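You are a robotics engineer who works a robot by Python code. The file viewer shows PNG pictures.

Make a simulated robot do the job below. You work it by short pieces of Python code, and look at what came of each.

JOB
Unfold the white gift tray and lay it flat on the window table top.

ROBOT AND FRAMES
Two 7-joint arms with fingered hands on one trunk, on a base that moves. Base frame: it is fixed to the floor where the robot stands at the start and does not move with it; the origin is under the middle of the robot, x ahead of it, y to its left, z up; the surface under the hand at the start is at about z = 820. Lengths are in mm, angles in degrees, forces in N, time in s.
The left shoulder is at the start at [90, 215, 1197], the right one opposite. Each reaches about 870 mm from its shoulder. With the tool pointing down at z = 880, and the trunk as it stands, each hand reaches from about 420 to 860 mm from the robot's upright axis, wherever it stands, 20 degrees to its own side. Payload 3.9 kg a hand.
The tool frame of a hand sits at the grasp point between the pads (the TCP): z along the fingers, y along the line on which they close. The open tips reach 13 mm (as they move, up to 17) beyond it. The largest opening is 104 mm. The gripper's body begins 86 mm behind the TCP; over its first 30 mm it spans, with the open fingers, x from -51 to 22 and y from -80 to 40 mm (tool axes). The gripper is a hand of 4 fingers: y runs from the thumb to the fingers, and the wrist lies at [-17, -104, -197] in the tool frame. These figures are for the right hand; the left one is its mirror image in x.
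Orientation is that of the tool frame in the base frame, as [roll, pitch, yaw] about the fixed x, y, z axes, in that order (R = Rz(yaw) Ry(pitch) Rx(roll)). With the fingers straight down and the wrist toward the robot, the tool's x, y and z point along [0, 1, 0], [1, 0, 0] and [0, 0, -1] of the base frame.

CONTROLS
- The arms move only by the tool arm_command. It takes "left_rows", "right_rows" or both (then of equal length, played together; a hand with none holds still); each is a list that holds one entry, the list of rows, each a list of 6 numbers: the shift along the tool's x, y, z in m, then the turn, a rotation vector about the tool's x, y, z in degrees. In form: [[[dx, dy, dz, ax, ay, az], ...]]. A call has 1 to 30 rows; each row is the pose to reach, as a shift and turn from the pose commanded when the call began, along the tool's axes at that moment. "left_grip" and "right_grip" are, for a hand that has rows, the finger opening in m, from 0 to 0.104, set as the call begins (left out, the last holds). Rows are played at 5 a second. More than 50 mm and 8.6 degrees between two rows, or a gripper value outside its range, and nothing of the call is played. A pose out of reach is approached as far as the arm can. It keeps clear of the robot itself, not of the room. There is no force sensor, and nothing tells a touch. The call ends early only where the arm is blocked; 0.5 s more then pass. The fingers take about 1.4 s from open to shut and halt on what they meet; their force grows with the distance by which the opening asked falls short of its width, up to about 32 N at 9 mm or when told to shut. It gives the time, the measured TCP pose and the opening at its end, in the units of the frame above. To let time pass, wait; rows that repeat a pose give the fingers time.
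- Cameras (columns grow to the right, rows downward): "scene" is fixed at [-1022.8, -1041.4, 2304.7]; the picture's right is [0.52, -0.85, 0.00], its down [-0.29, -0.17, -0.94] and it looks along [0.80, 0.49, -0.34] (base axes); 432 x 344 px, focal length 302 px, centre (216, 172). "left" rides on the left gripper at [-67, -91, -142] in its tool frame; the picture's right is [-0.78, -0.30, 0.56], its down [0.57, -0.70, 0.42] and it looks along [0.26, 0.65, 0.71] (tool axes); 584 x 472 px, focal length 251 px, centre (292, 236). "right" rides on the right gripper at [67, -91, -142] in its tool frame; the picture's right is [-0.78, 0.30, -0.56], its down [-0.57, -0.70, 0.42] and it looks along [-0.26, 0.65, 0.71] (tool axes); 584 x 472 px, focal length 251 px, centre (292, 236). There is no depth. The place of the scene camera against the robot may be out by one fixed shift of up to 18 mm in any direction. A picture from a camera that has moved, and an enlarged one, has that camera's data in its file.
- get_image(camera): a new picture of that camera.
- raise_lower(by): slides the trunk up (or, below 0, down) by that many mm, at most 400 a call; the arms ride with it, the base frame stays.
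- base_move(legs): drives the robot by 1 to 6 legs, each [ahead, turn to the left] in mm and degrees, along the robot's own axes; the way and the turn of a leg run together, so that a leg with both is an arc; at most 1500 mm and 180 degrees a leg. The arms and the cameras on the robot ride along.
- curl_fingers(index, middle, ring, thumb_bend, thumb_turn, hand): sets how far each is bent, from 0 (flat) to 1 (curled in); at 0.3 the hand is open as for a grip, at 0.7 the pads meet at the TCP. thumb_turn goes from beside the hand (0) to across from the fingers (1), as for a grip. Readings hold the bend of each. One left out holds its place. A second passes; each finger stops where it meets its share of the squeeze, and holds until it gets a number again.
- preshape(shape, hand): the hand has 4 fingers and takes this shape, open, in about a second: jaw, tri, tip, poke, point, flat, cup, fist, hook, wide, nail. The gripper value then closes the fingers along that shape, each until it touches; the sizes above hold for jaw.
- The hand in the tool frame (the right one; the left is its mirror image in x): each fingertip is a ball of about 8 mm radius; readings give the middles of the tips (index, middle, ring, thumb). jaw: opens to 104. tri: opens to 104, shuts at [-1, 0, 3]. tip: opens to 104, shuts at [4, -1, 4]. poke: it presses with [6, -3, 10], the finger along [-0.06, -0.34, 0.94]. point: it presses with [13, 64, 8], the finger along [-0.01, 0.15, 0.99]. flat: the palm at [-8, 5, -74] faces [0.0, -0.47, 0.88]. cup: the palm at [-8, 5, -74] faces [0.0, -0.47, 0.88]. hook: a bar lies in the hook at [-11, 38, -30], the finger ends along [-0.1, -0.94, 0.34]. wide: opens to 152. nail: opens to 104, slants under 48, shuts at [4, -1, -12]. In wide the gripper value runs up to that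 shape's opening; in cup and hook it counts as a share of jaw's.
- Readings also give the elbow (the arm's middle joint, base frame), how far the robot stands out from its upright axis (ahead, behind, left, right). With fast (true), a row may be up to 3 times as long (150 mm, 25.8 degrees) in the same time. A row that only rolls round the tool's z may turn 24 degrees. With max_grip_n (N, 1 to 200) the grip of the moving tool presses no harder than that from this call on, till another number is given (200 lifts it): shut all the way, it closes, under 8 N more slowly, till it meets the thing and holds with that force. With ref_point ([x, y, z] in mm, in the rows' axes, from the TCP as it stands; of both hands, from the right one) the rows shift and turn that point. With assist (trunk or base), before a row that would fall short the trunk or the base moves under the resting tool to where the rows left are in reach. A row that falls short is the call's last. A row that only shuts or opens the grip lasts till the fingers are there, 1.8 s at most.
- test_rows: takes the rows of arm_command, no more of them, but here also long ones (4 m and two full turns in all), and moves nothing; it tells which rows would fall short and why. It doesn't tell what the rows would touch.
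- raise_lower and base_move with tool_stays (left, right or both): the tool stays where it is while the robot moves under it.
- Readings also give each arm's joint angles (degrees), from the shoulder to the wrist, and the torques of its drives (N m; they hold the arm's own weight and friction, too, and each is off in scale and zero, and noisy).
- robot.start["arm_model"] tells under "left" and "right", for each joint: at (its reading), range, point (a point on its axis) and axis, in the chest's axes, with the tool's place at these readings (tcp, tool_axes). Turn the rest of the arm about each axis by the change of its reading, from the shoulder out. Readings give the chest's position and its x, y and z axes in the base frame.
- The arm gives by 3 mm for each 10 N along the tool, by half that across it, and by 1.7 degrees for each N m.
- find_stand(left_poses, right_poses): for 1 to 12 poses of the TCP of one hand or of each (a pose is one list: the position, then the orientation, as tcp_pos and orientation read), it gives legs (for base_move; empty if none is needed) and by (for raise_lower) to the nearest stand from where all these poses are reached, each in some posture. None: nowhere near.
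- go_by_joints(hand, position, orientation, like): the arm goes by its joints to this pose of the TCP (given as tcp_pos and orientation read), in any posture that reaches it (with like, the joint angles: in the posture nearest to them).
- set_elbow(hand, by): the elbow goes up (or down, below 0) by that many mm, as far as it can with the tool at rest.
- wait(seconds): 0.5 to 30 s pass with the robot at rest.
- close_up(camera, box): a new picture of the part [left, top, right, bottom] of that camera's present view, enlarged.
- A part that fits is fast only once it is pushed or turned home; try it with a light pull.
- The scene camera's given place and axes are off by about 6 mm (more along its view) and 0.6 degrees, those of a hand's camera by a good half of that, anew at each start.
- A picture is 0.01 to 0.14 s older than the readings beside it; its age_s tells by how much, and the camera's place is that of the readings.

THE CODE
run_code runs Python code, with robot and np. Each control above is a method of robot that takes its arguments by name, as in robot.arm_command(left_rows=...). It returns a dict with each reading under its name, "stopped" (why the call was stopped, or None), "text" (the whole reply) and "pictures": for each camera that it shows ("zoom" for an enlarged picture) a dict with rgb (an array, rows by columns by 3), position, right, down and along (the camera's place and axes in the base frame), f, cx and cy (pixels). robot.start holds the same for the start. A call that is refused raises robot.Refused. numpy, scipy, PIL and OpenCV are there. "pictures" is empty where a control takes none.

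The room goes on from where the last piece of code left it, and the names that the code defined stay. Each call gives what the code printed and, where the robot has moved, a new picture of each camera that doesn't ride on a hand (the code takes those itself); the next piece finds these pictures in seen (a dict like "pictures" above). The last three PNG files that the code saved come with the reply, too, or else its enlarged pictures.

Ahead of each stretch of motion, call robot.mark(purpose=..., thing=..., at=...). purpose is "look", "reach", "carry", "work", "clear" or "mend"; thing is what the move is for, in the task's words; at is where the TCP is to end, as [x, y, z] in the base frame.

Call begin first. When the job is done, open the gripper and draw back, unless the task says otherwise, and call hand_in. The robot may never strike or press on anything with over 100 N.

Request:
begin()

```text
The code runs in /workdir/runs/start0.
time_s: 0.0
left_tcp_pos: [590.1, -64.0, 1142.5]
left_orientation: [180.0, 0.0, 90.0]
left_width: 103.7
left_shape: jaw
left_bend: [0.3, 0.3, 0.3, 0.3, 0.98]
left_fingertips: [[-12.1, 58.8, 2.7], [11.5, 60.2, 4.0], [35.3, 60.0, -0.1], [-0.3, -60.3, 1.5]]
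left_joint angles: [105.4, 39.1, -72.0, 78.5, -104.2, 83.3, -117.3]
left_joint torques: [18.7, 4.85, 8.28, -2.47, -0.03, -0.22, -0.15]
left_elbow: [356.1, 265.9, 1299.8]
right_tcp_pos: [445.6, -428.3, 1117.6]
right_orientation: [-180.0, 0.0, 90.0]
right_width: 103.5
right_shape: jaw
right_bend: [0.3, 0.3, 0.3, 0.3, 0.98]
right_fingertips: [[12.4, 59.5, 3.3], [-10.5, 59.5, 3.5], [-34.8, 58.2, 0.3], [-0.4, -60.3, 1.1]]
right_joint angles: [2.0, 63.6, 35.5, 129.3, 71.3, -101.5, 22.4]
right_joint torques: [5.49, 9.75, 8.84, 1.35, -0.97, 0.6, 0.29]
right_elbow: [103.0, -490.7, 1059.7]
trunk travel left (down, up): [-625.0, 315.0]
robot x, y, heading: [1.1, 3.5, 0.1]
stands out: [667.0, 235.0, 334.0, 564.0]
chest position: [-1.2, -0.1, 1172.6]
chest axes: [[1.0, 0.0, -0.0002], [0.0, 1.0, 0.0001], [0.0002, -0.0001, 1.0]]
at 0 s; pictures: scene
```

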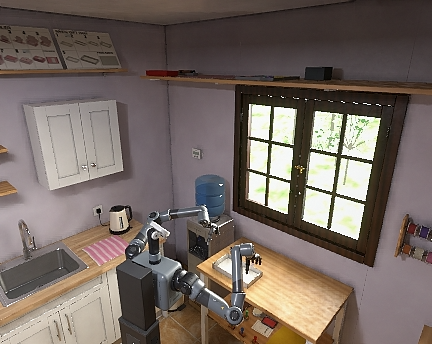

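```python
from PIL import Image
import json
def save(p,name):
    Image.fromarray(p['rgb']).save(name)
print(robot.start.keys())
print(json.dumps(robot.start['arm_model'],default=lambda o:o.tolist() if hasattr(o,'tolist') else str(o)))
r=robot.close_up(camera='scene',box=[200,235,280,300]); save(r['pictures']['zoom'],'z.png')
for c in ['left','right']:
    r=robot.get_image(camera=c); p=r['pictures'][c]; save(p,c+'.png'); print({k:v for k,v in p.items() if k!='rgb'})
```

```text
dict_keys(['stopped', 'text', 'time_s', 'left_tcp_pos', 'left_orientation', 'left_width', 'left_shape', 'left_bend', 'left_fingertips', 'left_joint angles', 'left_joint torques', 'left_elbow', 'right_tcp_pos', 'right_orientation', 'right_width', 'right_shape', 'right_bend', 'right_fingertips', 'right_joint angles', 'right_joint torques', 'right_elbow', 'trunk travel left (down, up)', 'robot x, y, heading', 'stands out', 'chest position', 'chest axes', 'pictures', 'arm_model'])
{"left": {"at": [105.4, 39.12, -72.02, 78.5, -104.2, 83.25, -117.26], "range": [[-66.0, 170.0], [-23.0, 147.0], [-147.0, 147.0], [2.0, 144.0], [-164.0, 164.0], [-115.0, 115.0], [-172.0, 172.0]], "point": [[69.8, 153.7, 0.1], [89.6, 215.5, 24.9], [167.2, 240.2, 54.9], [356.0, 269.1, 128.3], [427.8, 186.8, 157.4], [484.6, -46.0, 166.3], [517.7, -46.0, 122.4]], "axis": [[0.0001, -0.9554, -0.2954], [-0.2657, -0.2848, 0.921], [-0.8943, -0.2841, -0.3458], [0.3639, -0.0117, -0.9314], [-0.4336, 0.8828, -0.1805], [0.71, 0.4581, 0.5349], [-0.602, 0.0006, 0.7985]], "slides": [false, false, false, false, false, false, false], "tcp": [589.1, -62.9, -30.2], "tool_axes": [[0.0003, 1.0, -0.0005], [1.0, -0.0003, 0.0002], [0.0002, -0.0005, -1.0]]}, "right": {"at": [1.99, 63.6, 35.48, 129.25, 71.32, -101.49, 22.39], "range": [[-66.0, 170.0],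 [-23.0, 147.0], [-147.0, 147.0], [2.0, 144.0], [-164.0, 164.0], [-115.0, 115.0], [-172.0, 172.0]], "point": [[69.8, -153.4, 0.1], [70.5, -222.9, 0.1], [72.6, -300.6, -38.4], [101.3, -489.3, -112.0], [182.7, -474.0, -35.1], [341.3, -444.4, 142.3], [374.4, -444.4, 98.4]], "axis": [[-0.0001, -0.9553, 0.2957], [-0.9994, -0.0103, -0.0333], [0.024, -0.8957, -0.4441], [-0.6007, -0.368, 0.7097], [0.6036, 0.3733, 0.7045], [0.3042, -0.9246, 0.2294], [0.6019, -0.0001, -0.7986]], "slides": [false, false, false, false, false, false, false], "tcp": [445.8, -427.6, -54.2], "tool_axes": [[0.0, 1.0, -0.0001], [1.0, 0.0, 0.0001], [0.0001, -0.0001, -1.0]]}}
{'position': array([ 499.3, -131.2, 1283.3]), 'right': array([-0.296 , -0.7766, -0.5561]), 'down': array([-0.701 ,  0.572 , -0.4258]), 'along': array([ 0.6488,  0.2638, -0.7137]), 'f': 250.8, 'cx': 292.0, 'cy': 236.0, 'age_s': 0.037}
{'position': array([ 353.9, -360.6, 1259.1]), 'right': array([ 0.297 , -0.7747,  0.5583]), 'down': array([-0.7003, -0.5742, -0.4242]), 'along': array([ 0.6492, -0.265 , -0.713 ]), 'f': 250.8, 'cx': 292.0, 'cy': 236.0, 'age_s': 0.029}
at 0 s; pictures: z.png, left.png, right.png
```

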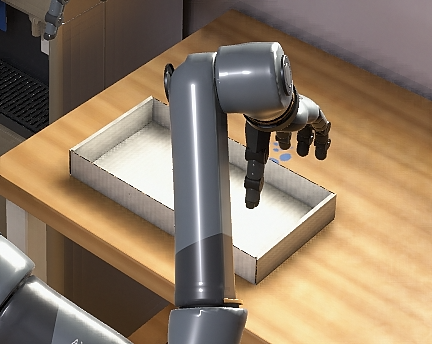

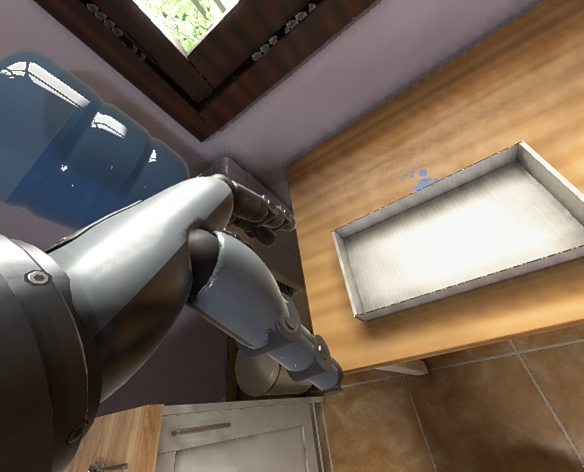

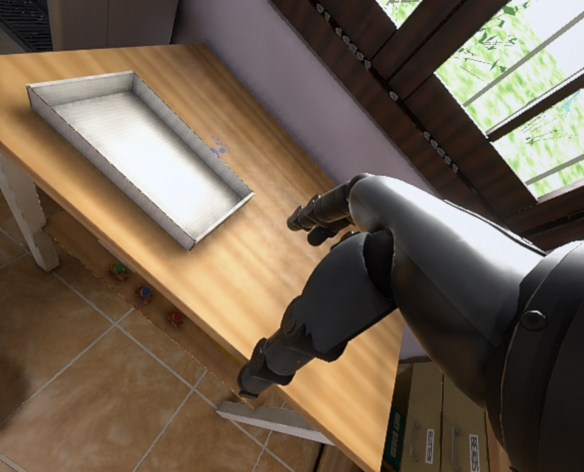

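```python
r=robot.close_up(camera='scene',box=[0,15,130,85]); save(r['pictures']['zoom'],'z.png')
r=robot.close_up(camera='right',box=[15,55,155,165]); save(r['pictures']['zoom'],'z1.png'); print(r['pictures']['zoom']['rgb'].shape)
r=robot.close_up(camera='left',box=[470,125,584,250]); save(r['pictures']['zoom'],'z2.png')
```

```text
(472, 584, 3)
at 0 s; pictures: z.png, z1.png, z2.png
```

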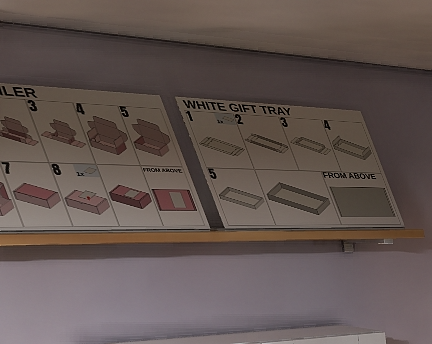

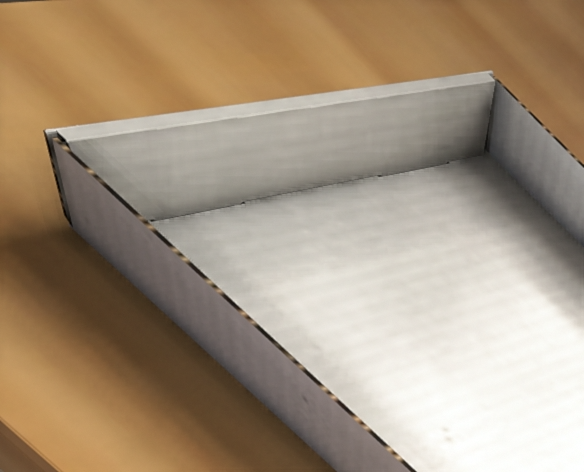

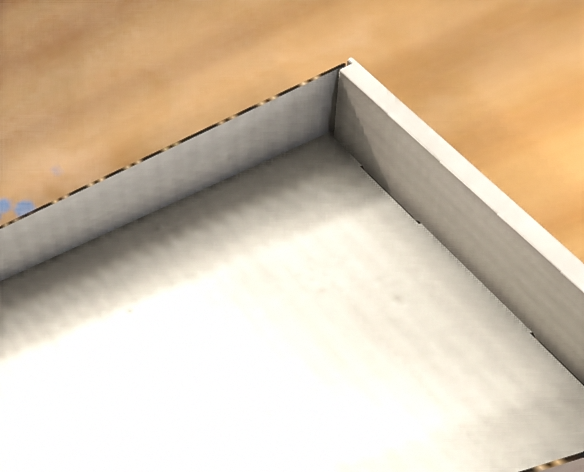

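```python
def zoom(cam,box,name,scale=2):
    r=robot.close_up(camera=cam,box=box); p=r['pictures']['zoom']
    im=Image.fromarray(p['rgb']); im=im.resize((im.width*scale,im.height*scale),Image.LANCZOS); im.save(name); return p
zoom('scene',[52,28,90,58],'z.png');zoom('scene',[80,32,118,62],'z1.png');zoom('scene',[58,45,122,72],'z2.png')
```

```text
at 0 s; pictures: z.png, z1.png, z2.png
```

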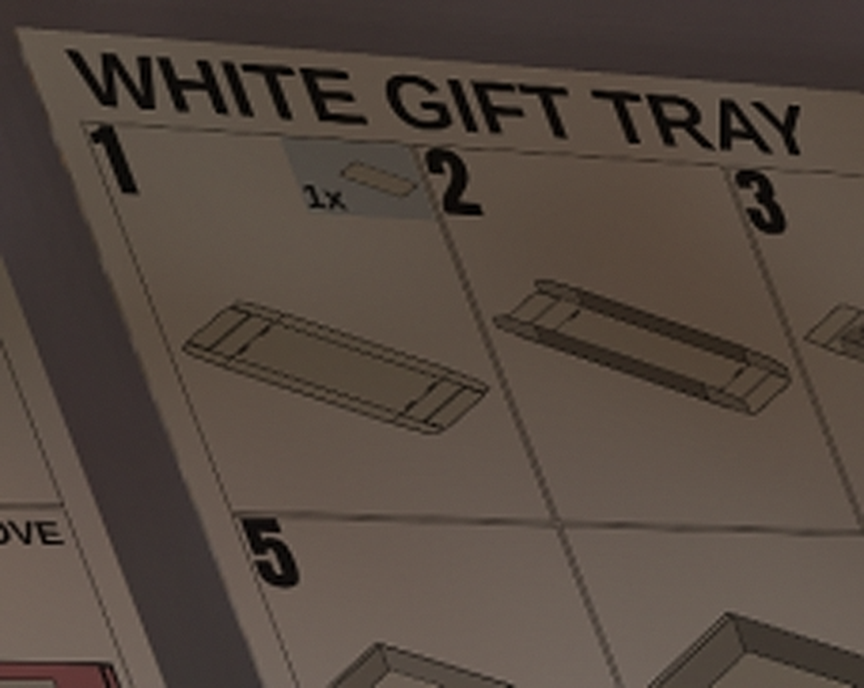

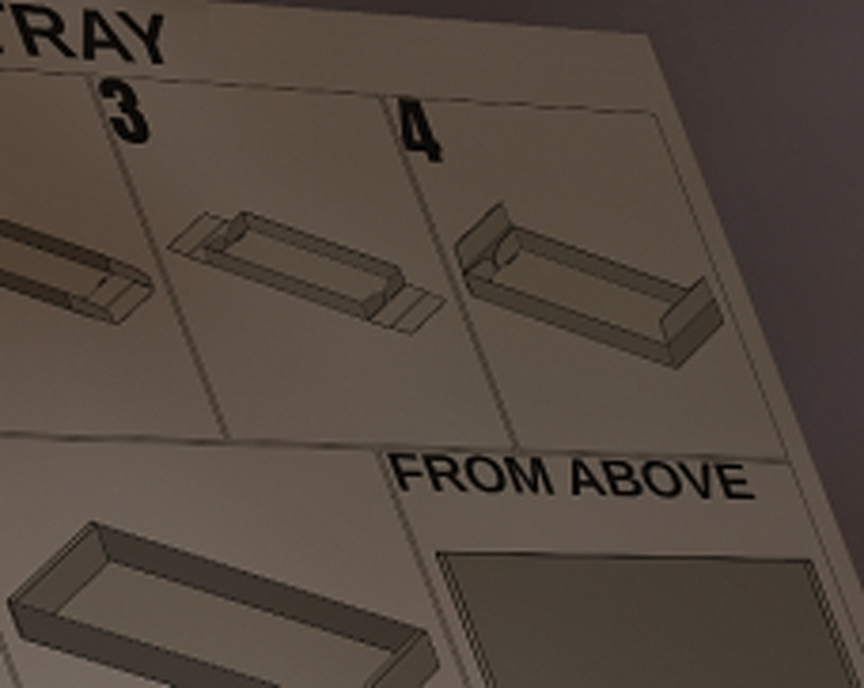

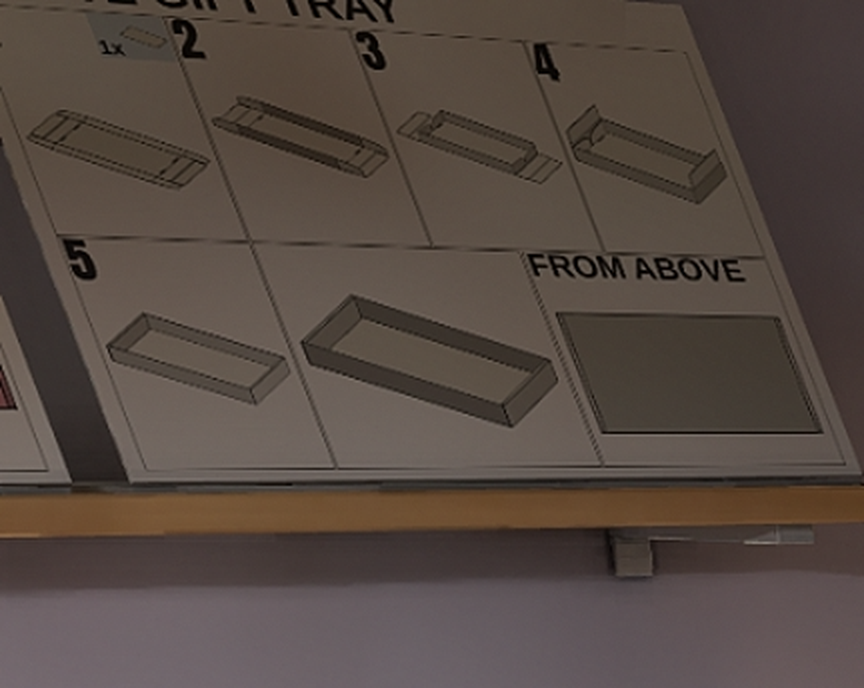

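```python
Z={}
Z['L_left']=zoom('left',[315,215,415,335],'z.png')
Z['R_right']=zoom('right',[170,170,270,265],'z1.png')
Z['L_right']=zoom('left',[490,130,584,255],'z2.png')
for k,p in Z.items(): print(k,{a:v for a,v in p.items() if a!='rgb'},p['rgb'].shape)
```

```text
L_left {'position': array([ 499.3, -131.2, 1283.3]), 'right': array([-0.296 , -0.7766, -0.5561]), 'down': array([-0.701 ,  0.572 , -0.4258]), 'along': array([ 0.6488,  0.2638, -0.7137]), 'f': 986.3, 'cx': 4.9, 'cy': 82.6, 'age_s': 0.037} (472, 584, 3)
R_right {'position': array([ 353.9, -360.6, 1259.1]), 'right': array([ 0.297 , -0.7747,  0.5583]), 'down': array([-0.7003, -0.5742, -0.4242]), 'along': array([ 0.6492, -0.265 , -0.713 ]), 'f': 1245.9, 'cx': 649.7, 'cy': 327.9, 'age_s': 0.029} (472, 584, 3)
L_right {'position': array([ 499.3, -131.2, 1283.3]), 'right': array([-0.296 , -0.7766, -0.5561]), 'down': array([-0.701 ,  0.572 , -0.4258]), 'along': array([ 0.6488,  0.2638, -0.7137]), 'f': 946.9, 'cx': -518.6, 'cy': 400.3, 'age_s': 0.037} (472, 584, 3)
at 0 s; pictures: z.png, z1.png, z2.png
```

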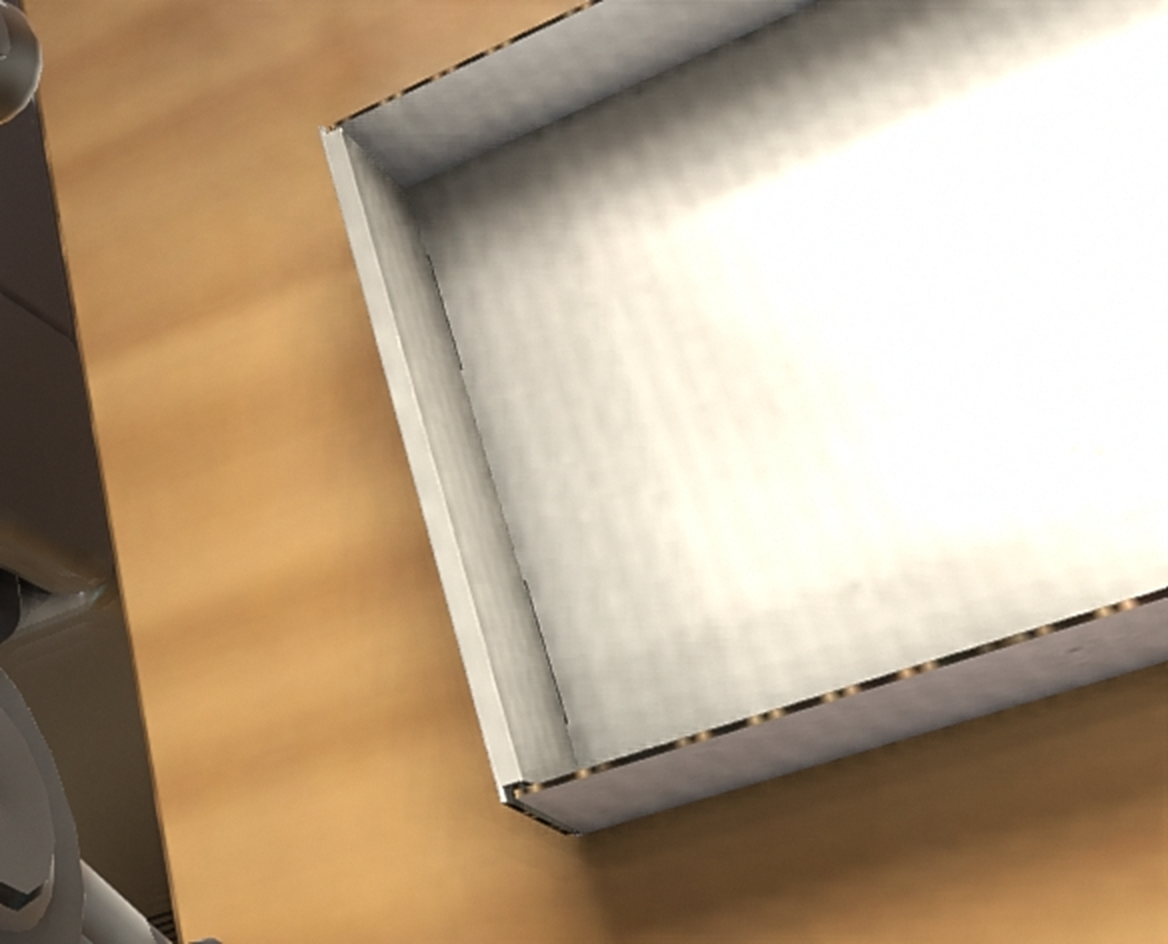

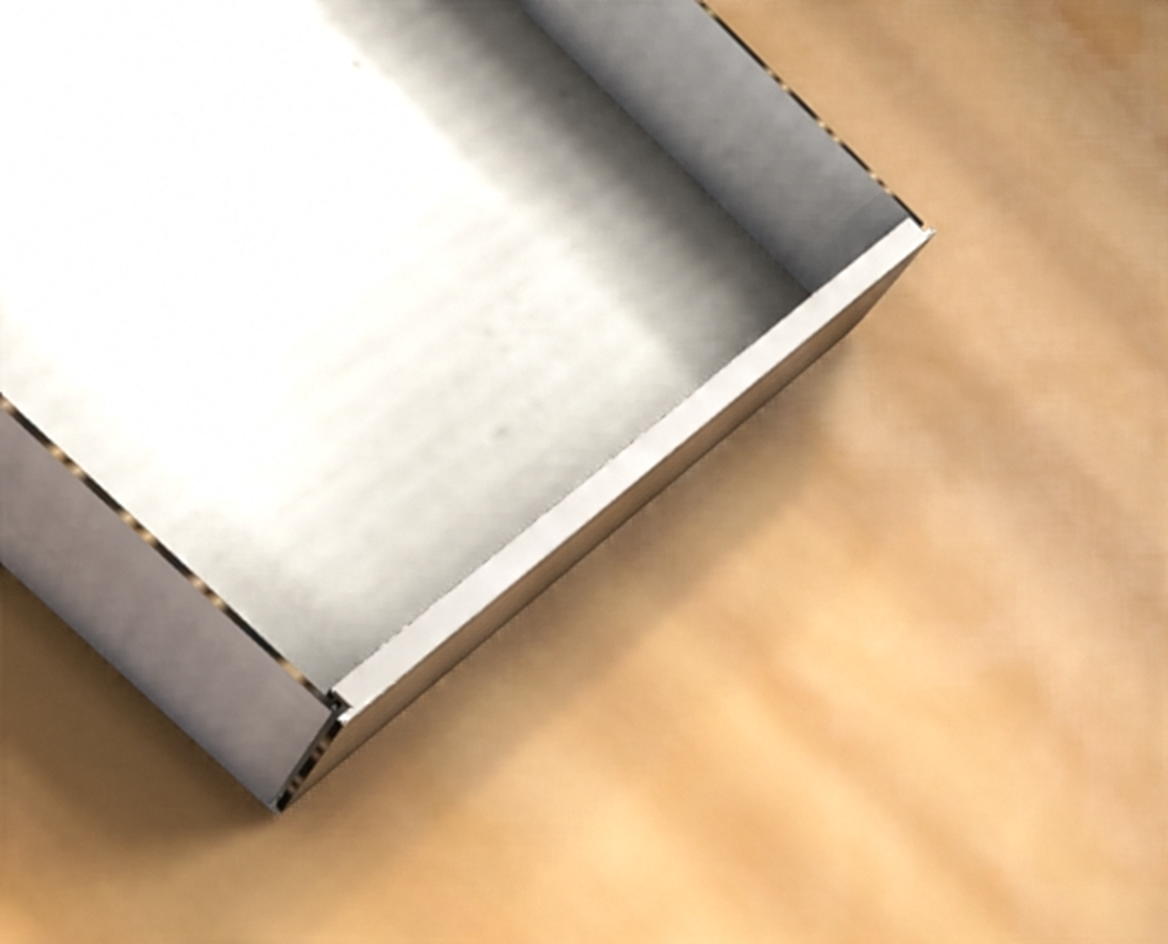

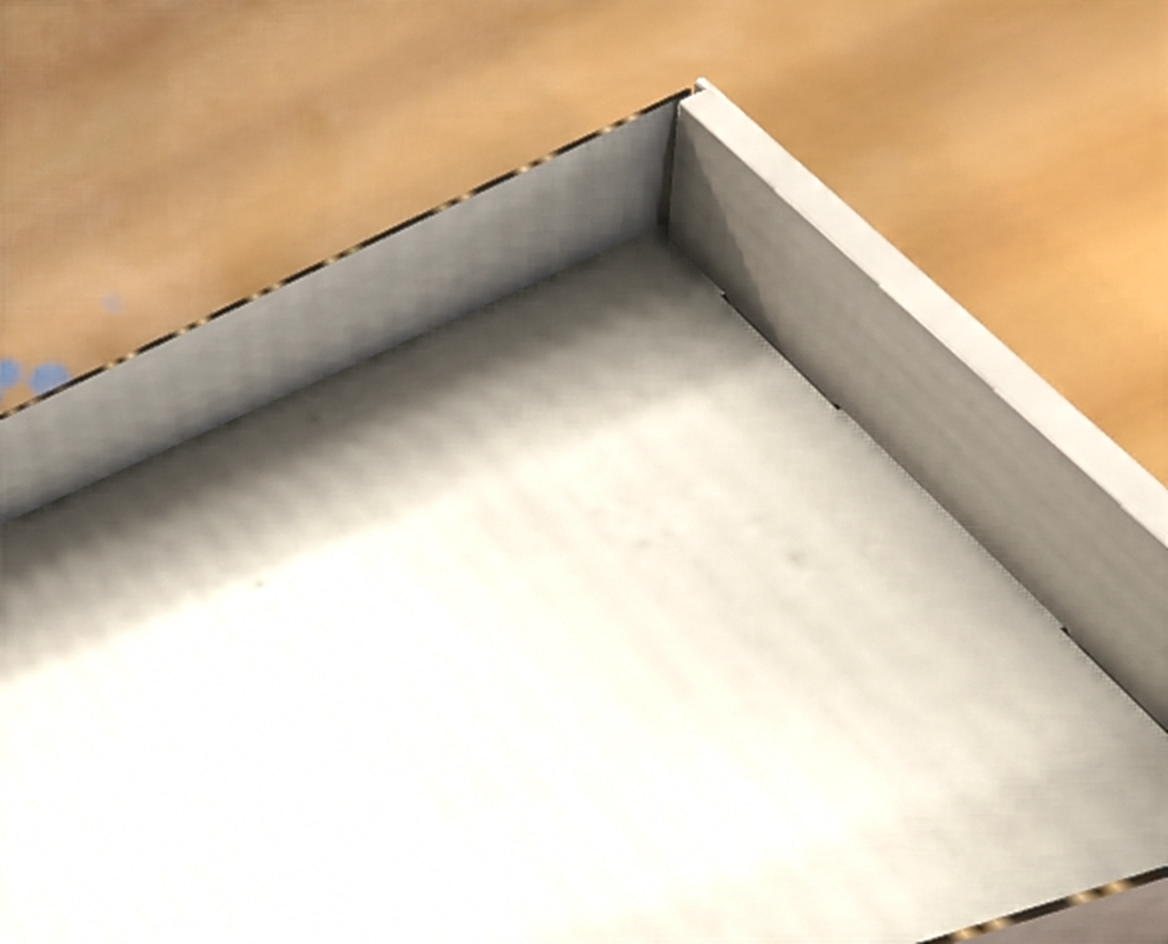

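```python
def ray(p,u,v,s=1):
    u=u/s; v=v/s
    d=np.array(p['along'])+np.array(p['right'])*(u-p['cx'])/p['f']+np.array(p['down'])*(v-p['cy'])/p['f']
    return np.array(p['position'],float),d/np.linalg.norm(d)
def onz(p,u,v,z,s=1):
    o,d=ray(p,u,v,s); return o+d*(z-o[2])/d[2]
def tri(*rays):
    A=np.zeros((3,3));b=np.zeros(3)
    for o,d in rays:
        M=np.eye(3)-np.outer(d,d);A+=M;b+=M@o
    x=np.linalg.solve(A,b)
    return x.round(1),[round(float(np.linalg.norm(np.cross(x-o,d))),1) for o,d in rays]
def proj(p,X):
    d=np.array(X,float)-p['position']; z=d@p['along']
    return np.array([p['cx']+p['f']*(d@p['right'])/z,p['cy']+p['f']*(d@p['down'])/z])
Z['R_left']=robot.close_up(camera='right',box=[15,55,155,165])['pictures']['zoom']
Z['S']=robot.close_up(camera='scene',box=[200,235,280,300])['pictures']['zoom']
PL=robot.get_image(camera='left')['pictures']['left'];PR=robot.get_image(camera='right')['pictures']['right']
print('far left top',tri(ray(Z['L_left'],322,129,2),ray(Z['R_left'],491,71)))
print('near left top',tri(ray(Z['L_left'],503,800,2),ray(Z['R_left'],45,130)))
print('near left bot',tri(ray(Z['L_left'],575,835,2),ray(Z['R_left'],72,227)))
print('far left inner bottom',tri(ray(Z['L_left'],408,188,2),ray(Z['R_left'],487,153)))
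print('far right top',tri(ray(Z['L_right'],702,78,2),ray(Z['R_right'],934,232,2)))
for z in (820,):
    print('near right bot',onz(Z['R_right'],279,811,z,2))
print('near right top',onz(Z['R_right'],343,720,862,2))
print('scene', [tri(ray(Z['S'],*a),b) for a,b in [((152,96),ray(Z['R_left'],491,71)),((69,150),ray(Z['R_left'],45,130)),((336,194),ray(Z['R_right'],934,232,2)),((256,260),ray(Z['R_right'],343,720,2)),((256,284),ray(Z['R_right'],279,811,2))]])
print('table far left',tri(ray(PL,287,166),ray(PR,203,43)))
print('table L', [onz(PL,*a,820).round() for a in [(287,166),(310,330),(345,371),(583,318),(540,2)]])
print('table R', [onz(PR,*a,820).round() for a in [(203,43),(0,54),(0,140),(240,365),(360,468),(383,460),(403,320),(330,185)]])
save(Z['S'],'z.png')
```

```text
far left top (array([814.7, -61.8, 870.3]), [4.0, 4.0])
near left top (array([643.4, -21.5, 863.6]), [4.5, 4.5])
near left bot (array([644.4, -21.7, 818.8]), [4.1, 4.1])
far left inner bottom (array([811.3, -67.3, 830.2]), [4.5, 4.5])
far right top (array([ 749.4, -390.8,  867.4]), [2.2, 2.2])
near right bot [ 573.42122397 -353.12546932  820.        ]
near right top [ 572.78937553 -353.17172707  862.        ]
scene [(array([982.2,  52. , 721.9]), [0.8, 0.8]), (array([673.8,  22.4, 817.4]), [2.0, 2.0]), (array([ 722.2, -386.2,  881.5]), [7.6, 7.6]), (array([ 564.7, -346.1,  862.3]), [9.9, 9.9]), (array([ 565.9, -346.4,  821.5]), [9.1, 9.1])]
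table far left (array([1128.6,  -40.4,  845.8]), [4.9, 4.9])
table L [array([1174.,  -36.,  820.]), array([684.,  83., 820.]), array([591.,  47., 820.]), array([ 523., -270.,  820.]), array([1040., -686.,  820.])]
table R [array([1167.,  -21.,  820.]), array([692.,  78., 820.]), array([563., -47., 820.]), array([ 449., -528.,  820.]), array([ 392., -824.,  820.]), array([ 419., -883.,  820.]), array([ 748., -939.,  820.]), array([1031., -576.,  820.])]
at 0 s; pictures: z.png
```

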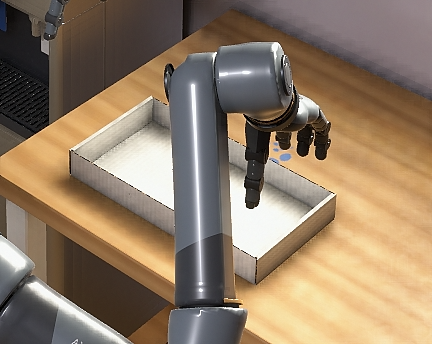

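```python
Z['a']=zoom('left',[340,295,380,327],'z.png')
Z['b']=zoom('right',[20,75,60,120],'z1.png')
Z['c']=zoom('right',[175,225,215,257],'z2.png')
for k in 'abc': print(Z[k]['f'])
```

```text
3661.1
2630.2
3661.1
at 0 s; pictures: z.png, z1.png, z2.png
```

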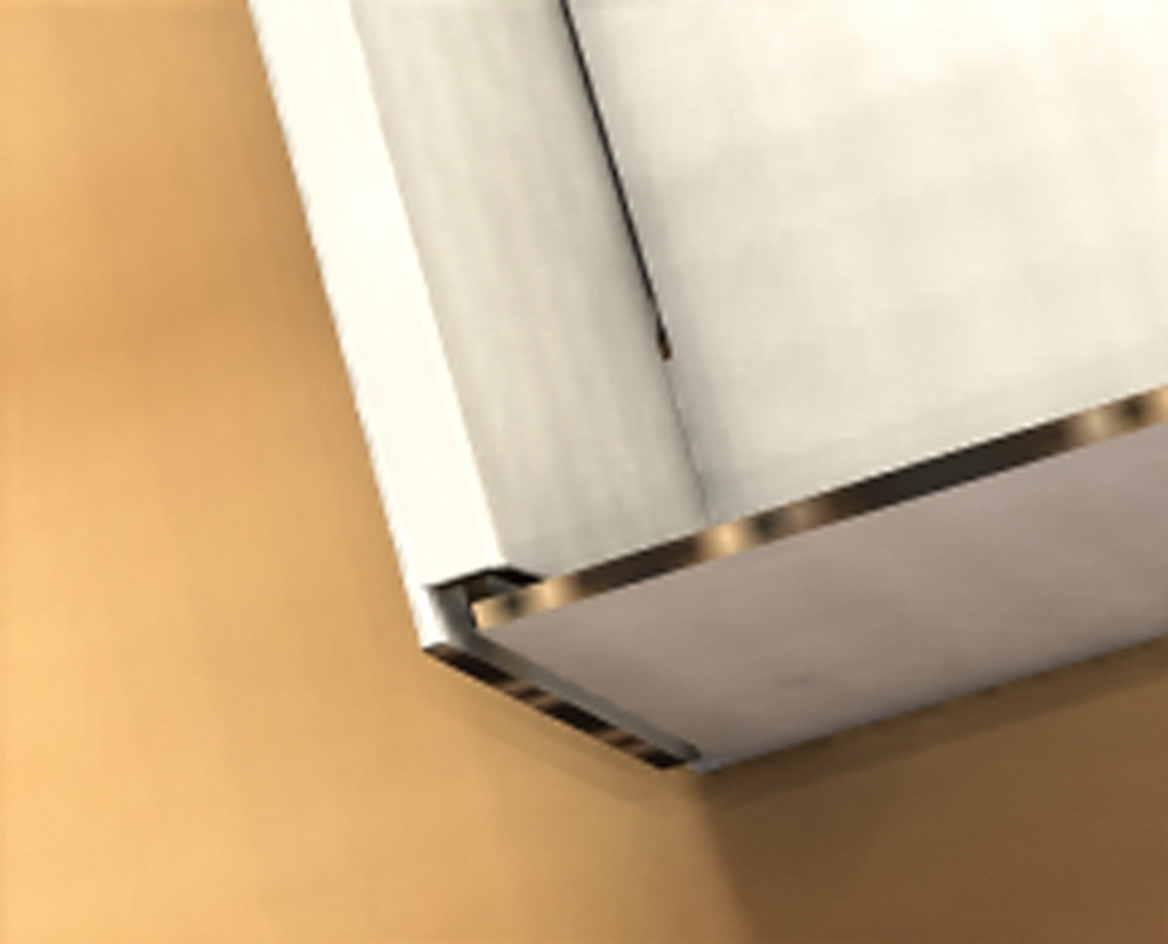

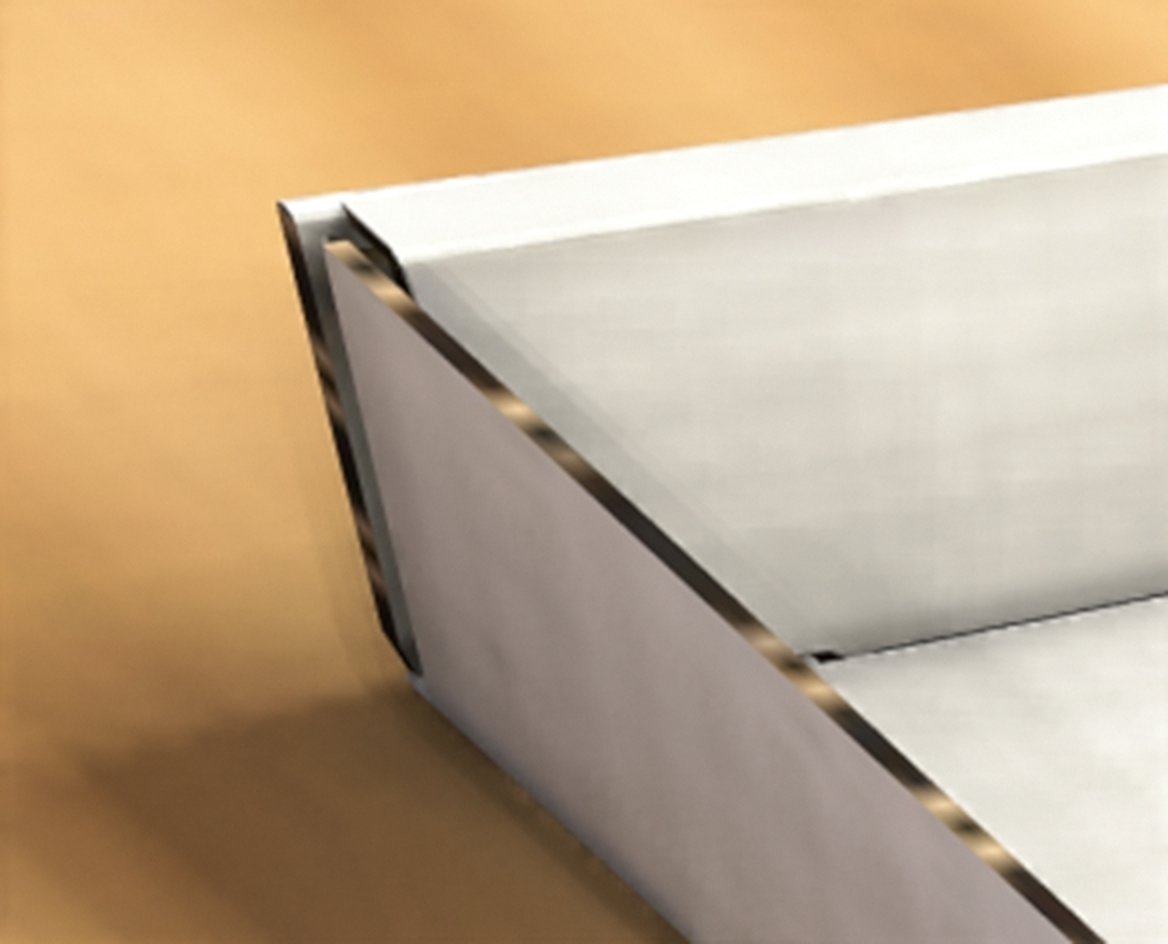

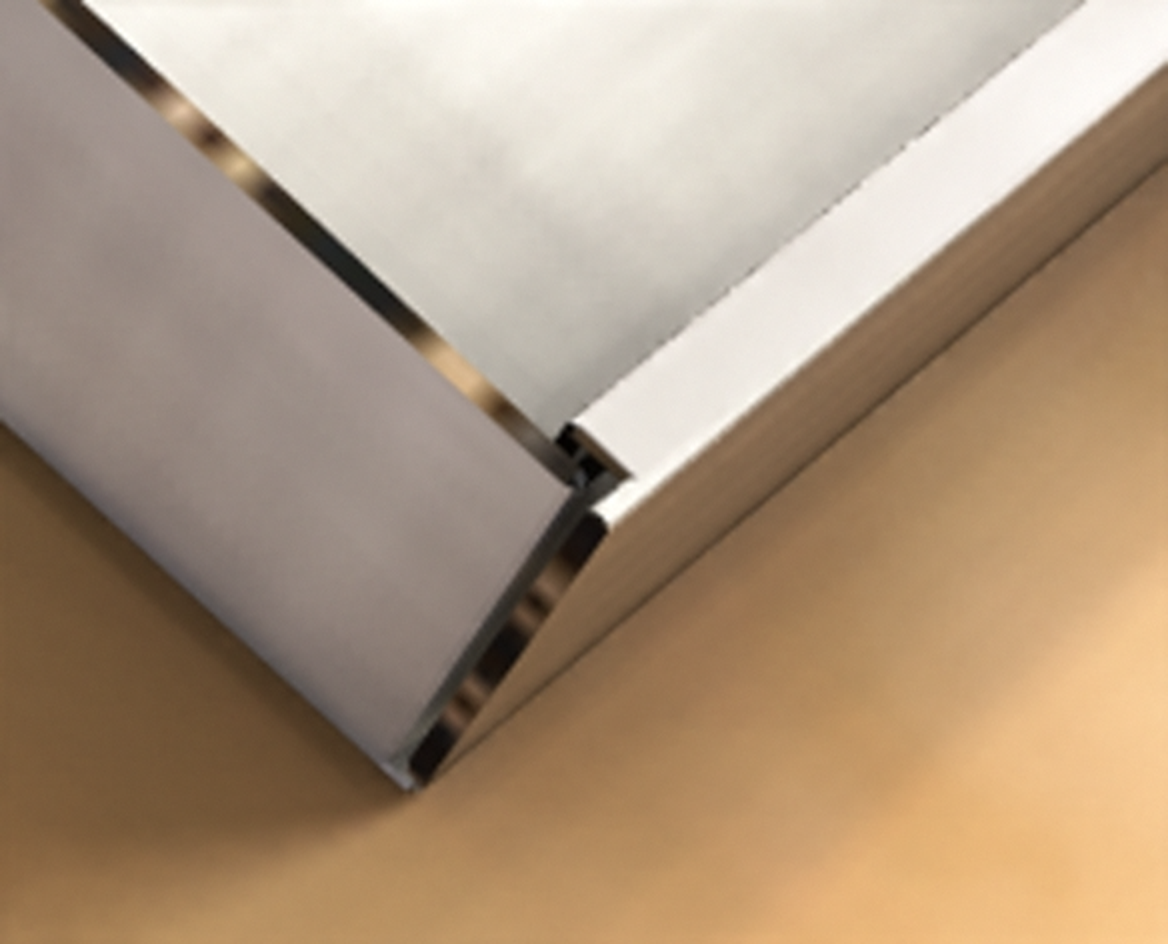

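```python
from scipy.spatial.transform import Rotation as Rot
from PIL import ImageDraw
S0=robot.start
def Rof(o): return Rot.from_euler('xyz',o,degrees=True).as_matrix()
def tips(st,h):
    return np.array(st[h+'_tcp_pos'])+np.array(st[h+'_fingertips'])@Rof(st[h+'_orientation']).T
def zoomdraw(cam,box,name,pts=(),rad=None,scale=2):
    p=robot.close_up(camera=cam,box=box)['pictures']['zoom']
    im=Image.fromarray(p['rgb']); im=im.resize((im.width*scale,im.height*scale),Image.LANCZOS); d=ImageDraw.Draw(im)
    for X in pts:
        q=proj(p,X)*scale; z=(np.array(X)-p['position'])@p['along']; r=(rad or 0.5)*p['f']/z*scale
        d.ellipse([q[0]-r,q[1]-r,q[0]+r,q[1]+r],outline=(255,0,0))
    im.save(name); return p
Z['tl']=zoomdraw('left',[190,160,380,410],'z.png',tips(S0,'left'),8)
Z['tr']=zoomdraw('right',[210,160,400,410],'z1.png',tips(S0,'right'),8)
zoom('scene',[228,238,272,282],'z2.png')
print(S0['text'])
```

```text
time_s: 0.0
left_tcp_pos: [590.1, -64.0, 1142.5]
left_orientation: [180.0, 0.0, 90.0]
left_width: 103.7
left_shape: jaw
left_bend: [0.3, 0.3, 0.3, 0.3, 0.98]
left_fingertips: [[-12.1, 58.8, 2.7], [11.5, 60.2, 4.0], [35.3, 60.0, -0.1], [-0.3, -60.3, 1.5]]
left_joint angles: [105.4, 39.1, -72.0, 78.5, -104.2, 83.3, -117.3]
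left_joint torques: [18.7, 4.85, 8.28, -2.47, -0.03, -0.22, -0.15]
left_elbow: [356.1, 265.9, 1299.8]
right_tcp_pos: [445.6, -428.3, 1117.6]
right_orientation: [-180.0, 0.0, 90.0]
right_width: 103.5
right_shape: jaw
right_bend: [0.3, 0.3, 0.3, 0.3, 0.98]
right_fingertips: [[12.4, 59.5, 3.3], [-10.5, 59.5, 3.5], [-34.8, 58.2, 0.3], [-0.4, -60.3, 1.1]]
right_joint angles: [2.0, 63.6, 35.5, 129.3, 71.3, -101.5, 22.4]
right_joint torques: [5.49, 9.75, 8.84, 1.35, -0.97, 0.6, 0.29]
right_elbow: [103.0, -490.7, 1059.7]
trunk travel left (down, up): [-625.0, 315.0]
robot x, y, heading: [1.1, 3.5, 0.1]
stands out: [667.0, 235.0, 334.0, 564.0]
chest position: [-1.2, -0.1, 1172.6]
chest axes: [[1.0, 0.0, -0.0002], [0.0, 1.0, 0.0001], [0.0002, -0.0001, 1.0]]
at 0 s; pictures: z.png, z1.png, z2.png
```

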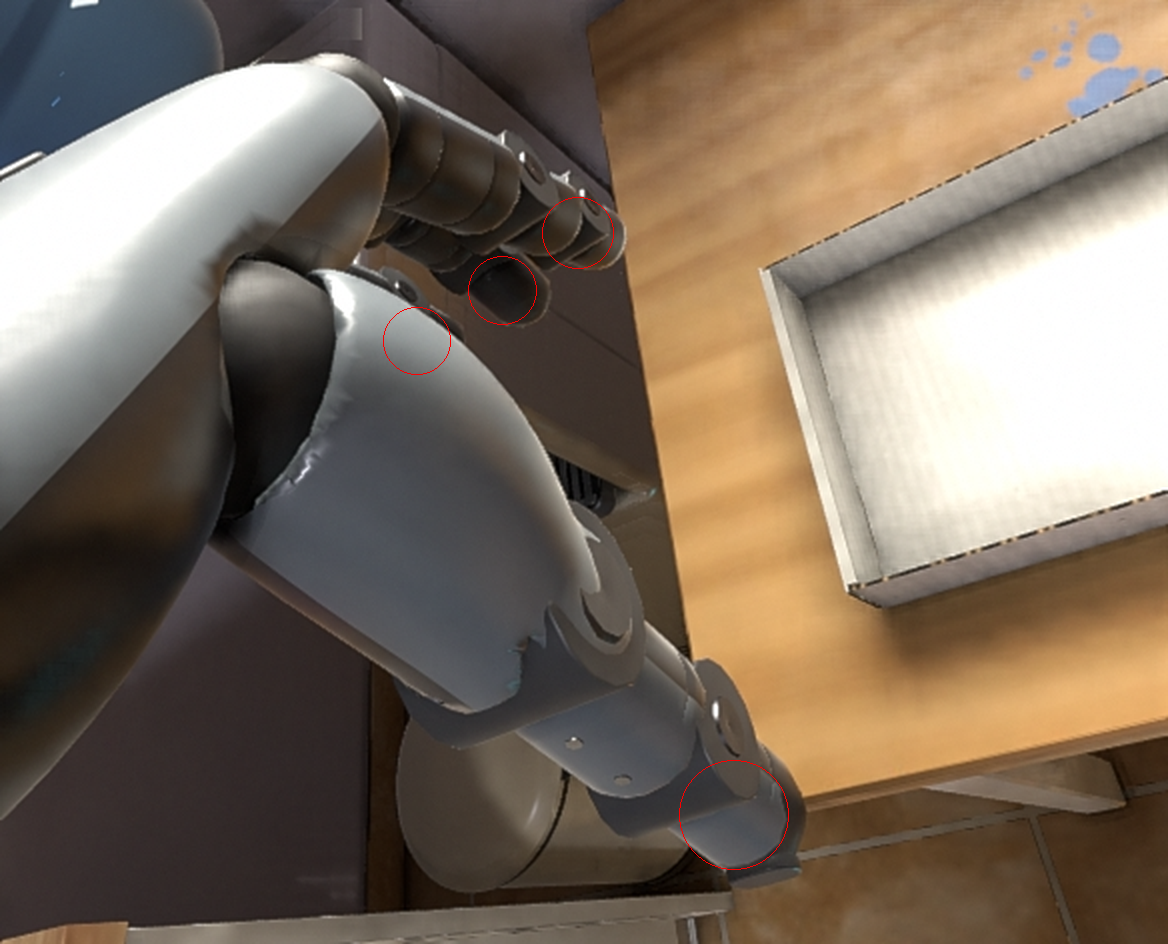

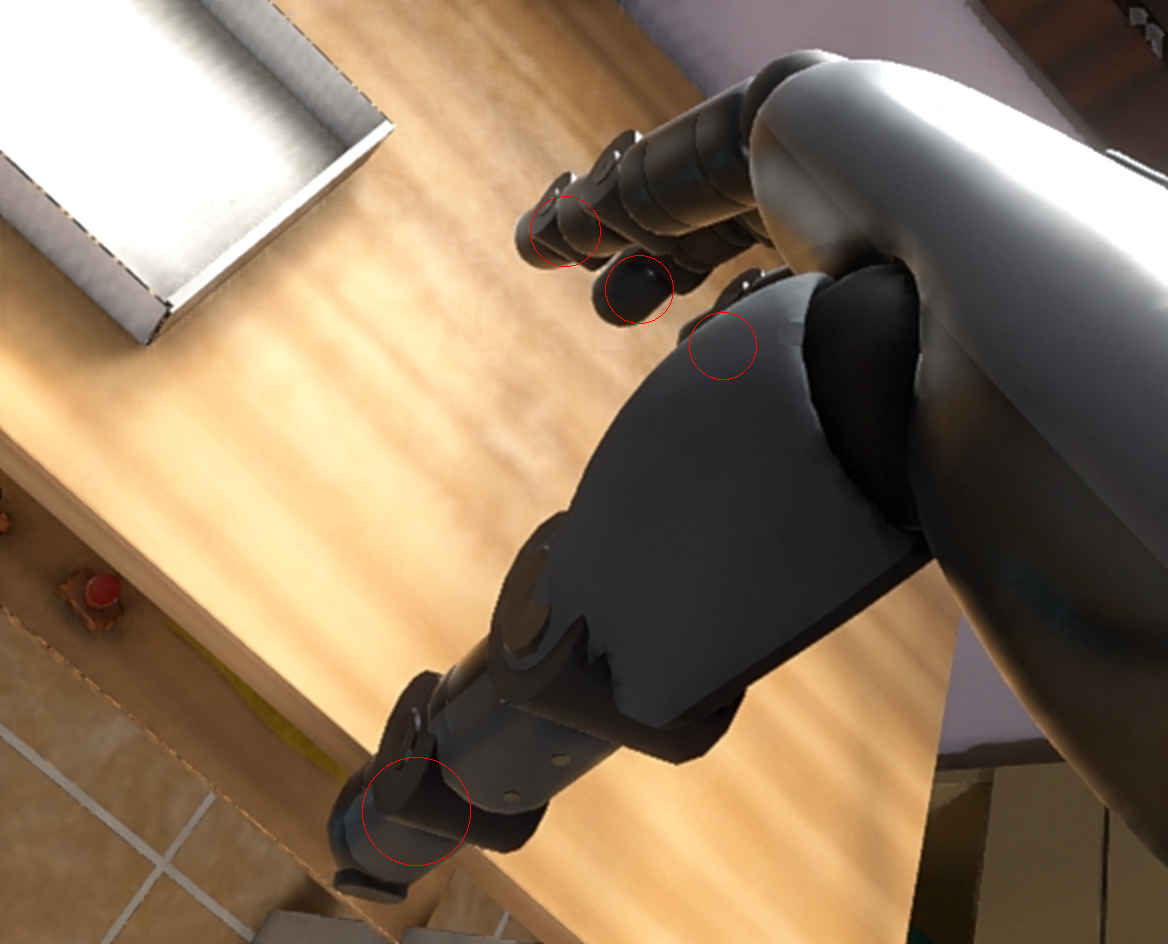

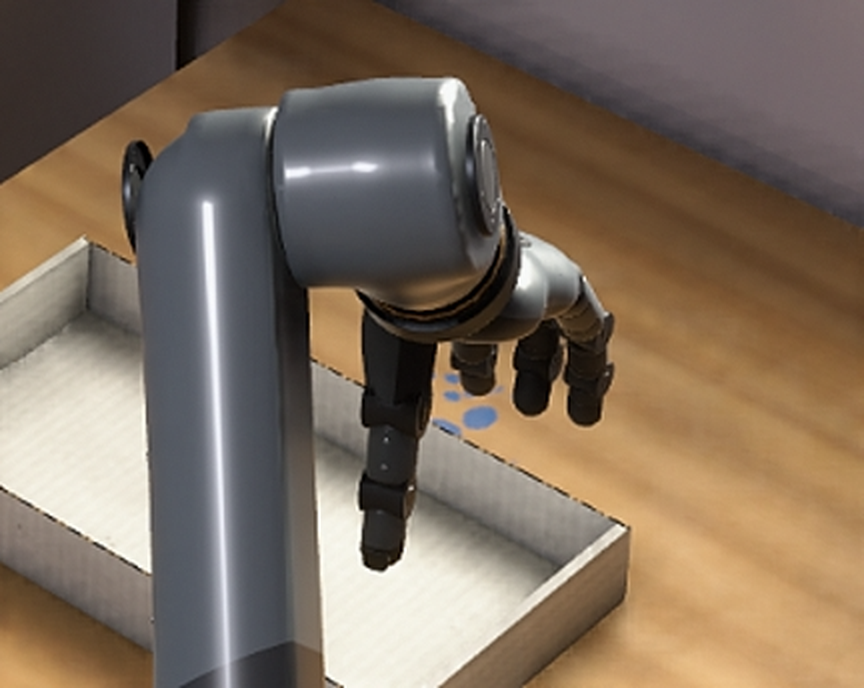

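```python
from scipy.optimize import least_squares
AM=S0['arm_model']
def fk(h,q,full=False):
    m=AM[h]; R=np.eye(3); t=np.zeros(3); pts=[]
    for i in range(7):
        a=np.array(m['axis'][i]); a=a/np.linalg.norm(a); p=np.array(m['point'][i])
        pts.append(R@p+t)
        Ri=Rot.from_rotvec(a*np.radians(q[i]-m['at'][i])).as_matrix()
        t=t+R@(p-Ri@p); R=R@Ri
    P=R@np.array(m['tcp'])+t; Rt=R@np.array(m['tool_axes']).T
    return (P,Rt,pts) if full else (P,Rt)
def ik(h,P,R,q0,w=0.02):
    rg=np.array(AM[h]['range']); q0=np.clip(q0,rg[:,0]+1e-3,rg[:,1]-1e-3)
    mid=rg.mean(1); half=(rg[:,1]-rg[:,0])/2
    def f(q):
        p,r=fk(h,q)
        return np.r_[p-P,Rot.from_matrix(r@R.T).as_rotvec()*300,w*(q-q0),1.0*((q-mid)/half)**5]
    s=least_squares(f,q0,bounds=(rg[:,0],rg[:,1])); return s.x,np.linalg.norm(s.fun[:6])
def Rz(a): return Rot.from_euler('z',a,degrees=True).as_matrix()
def Rx(a): return Rot.from_euler('x',a,degrees=True).as_matrix()
def Ry(a): return Rot.from_euler('y',a,degrees=True).as_matrix()
RD=Rof([180,0,90])
np.set_printoptions(precision=1,suppress=True,linewidth=160)
# in chest axes, tray centre ahead by D
for D,dz in ((600,0),(520,0),(600,-100),(520,-100)):
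  for h,sg in (('left',1),('right',-1)):
    for v in (sg*0,sg*220,sg*320):
        q=np.array(S0[h+'_joint angles']); p0,r0=fk(h,q)
        P=np.array([D,v-40,840-1172-dz])
        for s in np.linspace(0,1,8)[1:]:
            q,e=ik(h,p0+(P-p0)*s,Rz(-sg*90*s)@RD,q)
        print(D,dz,h,v,q,round(e,1),fk(h,q,True)[2][3])
```

```text
600 0 left 0 [ 110.9    9.9 -146.2   56.5 -146.9  -45.1  -96. ] 0.0 [363.9 141.2  85.9]
600 0 left 220 [ 105.8   37.5 -145.5   65.7 -160.7  -52.4 -109.3] 0.0 [362.9 281.2  99.3]
600 0 left 320 [ 100.5   44.9 -146.7   58.3 -164.   -61.7 -114.6] 0.0 [353.8 323.5  81.2]
600 0 right 0 [ 46.8  29.7 -39.   81.5  79.3 -75.5 -49. ] 0.0 [ 309.3 -316.5 -151.7]
600 0 right -220 [ 38.5  45.6 -24.5  76.3  89.8 -86.7 -70.5] 0.0 [ 265.6 -398.  -136.6]
600 0 right -320 [ 41.1  49.4 -21.7  62.   92.6 -92.5 -84. ] 0.0 [ 268.8 -410.3 -115.1]
520 0 left 0 [ 120.5   14.3 -144.8   79.7 -137.1  -34.2 -106.8] 0.0 [348.  146.9 140. ]
520 0 left 220 [ 113.9   47.1 -147.    89.6 -162.1  -40.3 -113.4] 0.0 [335.4 314.8 144.2]
520 0 left 320 [ 104.9   55.5 -147.    78.1 -164.   -52.8 -121.2] 29.0 [325.1 363.8 109.1]
520 0 right 0 [ 35.7  37.3 -39.3 104.   75.5 -74.2 -38.7] 0.0 [ 262.6 -362.6 -175. ]
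520 0 right -220 [ 21.9  53.3 -17.9  99.4  91.4 -84.4 -63.3] 0.0 [ 192.7 -440.7 -152. ]
520 0 right -320 [ 20.9  57.9 -12.4  88.   96.6 -89.9 -76.2] 0.0 [ 184.1 -456.6 -133.6]
600 -100 left 0 [ 123.2   15.7 -144.8   64.  -149.3  -49.2  -90. ] 0.0 [341.9 149.8 154.7]
600 -100 left 220 [ 118.7   43.  -147.    72.7 -164.   -56.9 -102.4] 0.5 [334.3 289.3 163.9]
600 -100 left 320 [ 108.9   48.8 -147.    58.  -164.   -70.9 -109.6] 26.1 [338.5 329.4 122.8]
600 -100 right 0 [ 54.   35.2 -37.   87.9  85.9 -81.2 -40.9] 0.0 [ 327.5 -332.4 -109.3]
600 -100 right -220 [ 44.5  52.9 -23.7  82.6  97.6 -91.7 -62.2] 0.0 [ 273.1 -418.4  -93.8]
600 -100 right -320 [ 46.   57.6 -22.3  69.4 100.7 -97.3 -75.4] 0.0 [ 267.5 -432.7  -72.9]
520 -100 left 0 [ 118.7   43.4 -125.8  108.   -90.2    4.2 -172. ] 118.0 [333.1 281.5 169.9]
520 -100 left 220 [ 124.3   51.8 -147.    91.8 -164.   -47.8 -105.9] 29.6 [305.  323.1 188.6]
520 -100 left 320 [ 112.6   58.1 -147.    74.7 -164.   -64.8 -114.2] 66.8 [309.9 364.9 141.6]
520 -100 right 0 [ 44.3  42.7 -35.9 109.9  84.4 -79.5 -30.4] 0.0 [ 288.8 -377.  -129.7]
520 -100 right -220 [ 28.   61.1 -14.5 104.6 101.1 -88.9 -55.2] 0.0 [ 205.  -460.4 -107.1]
520 -100 right -320 [ 25.7  66.7  -9.9  93.1 106.2 -94.3 -68.5] 0.0 [ 188.2 -476.5  -86.9]
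at 0 s; pictures: none, as the robot has not moved
```

```python
Z['sd']=zoom('scene',[170,165,270,290],'z.png')
Z['ld']=zoom('left',[150,120,350,410],'z1.png')
Z['rd']=zoom('right',[0,0,260,130],'z2.png')
```

```text
at 0 s; pictures: z.png, z1.png, z2.png
```

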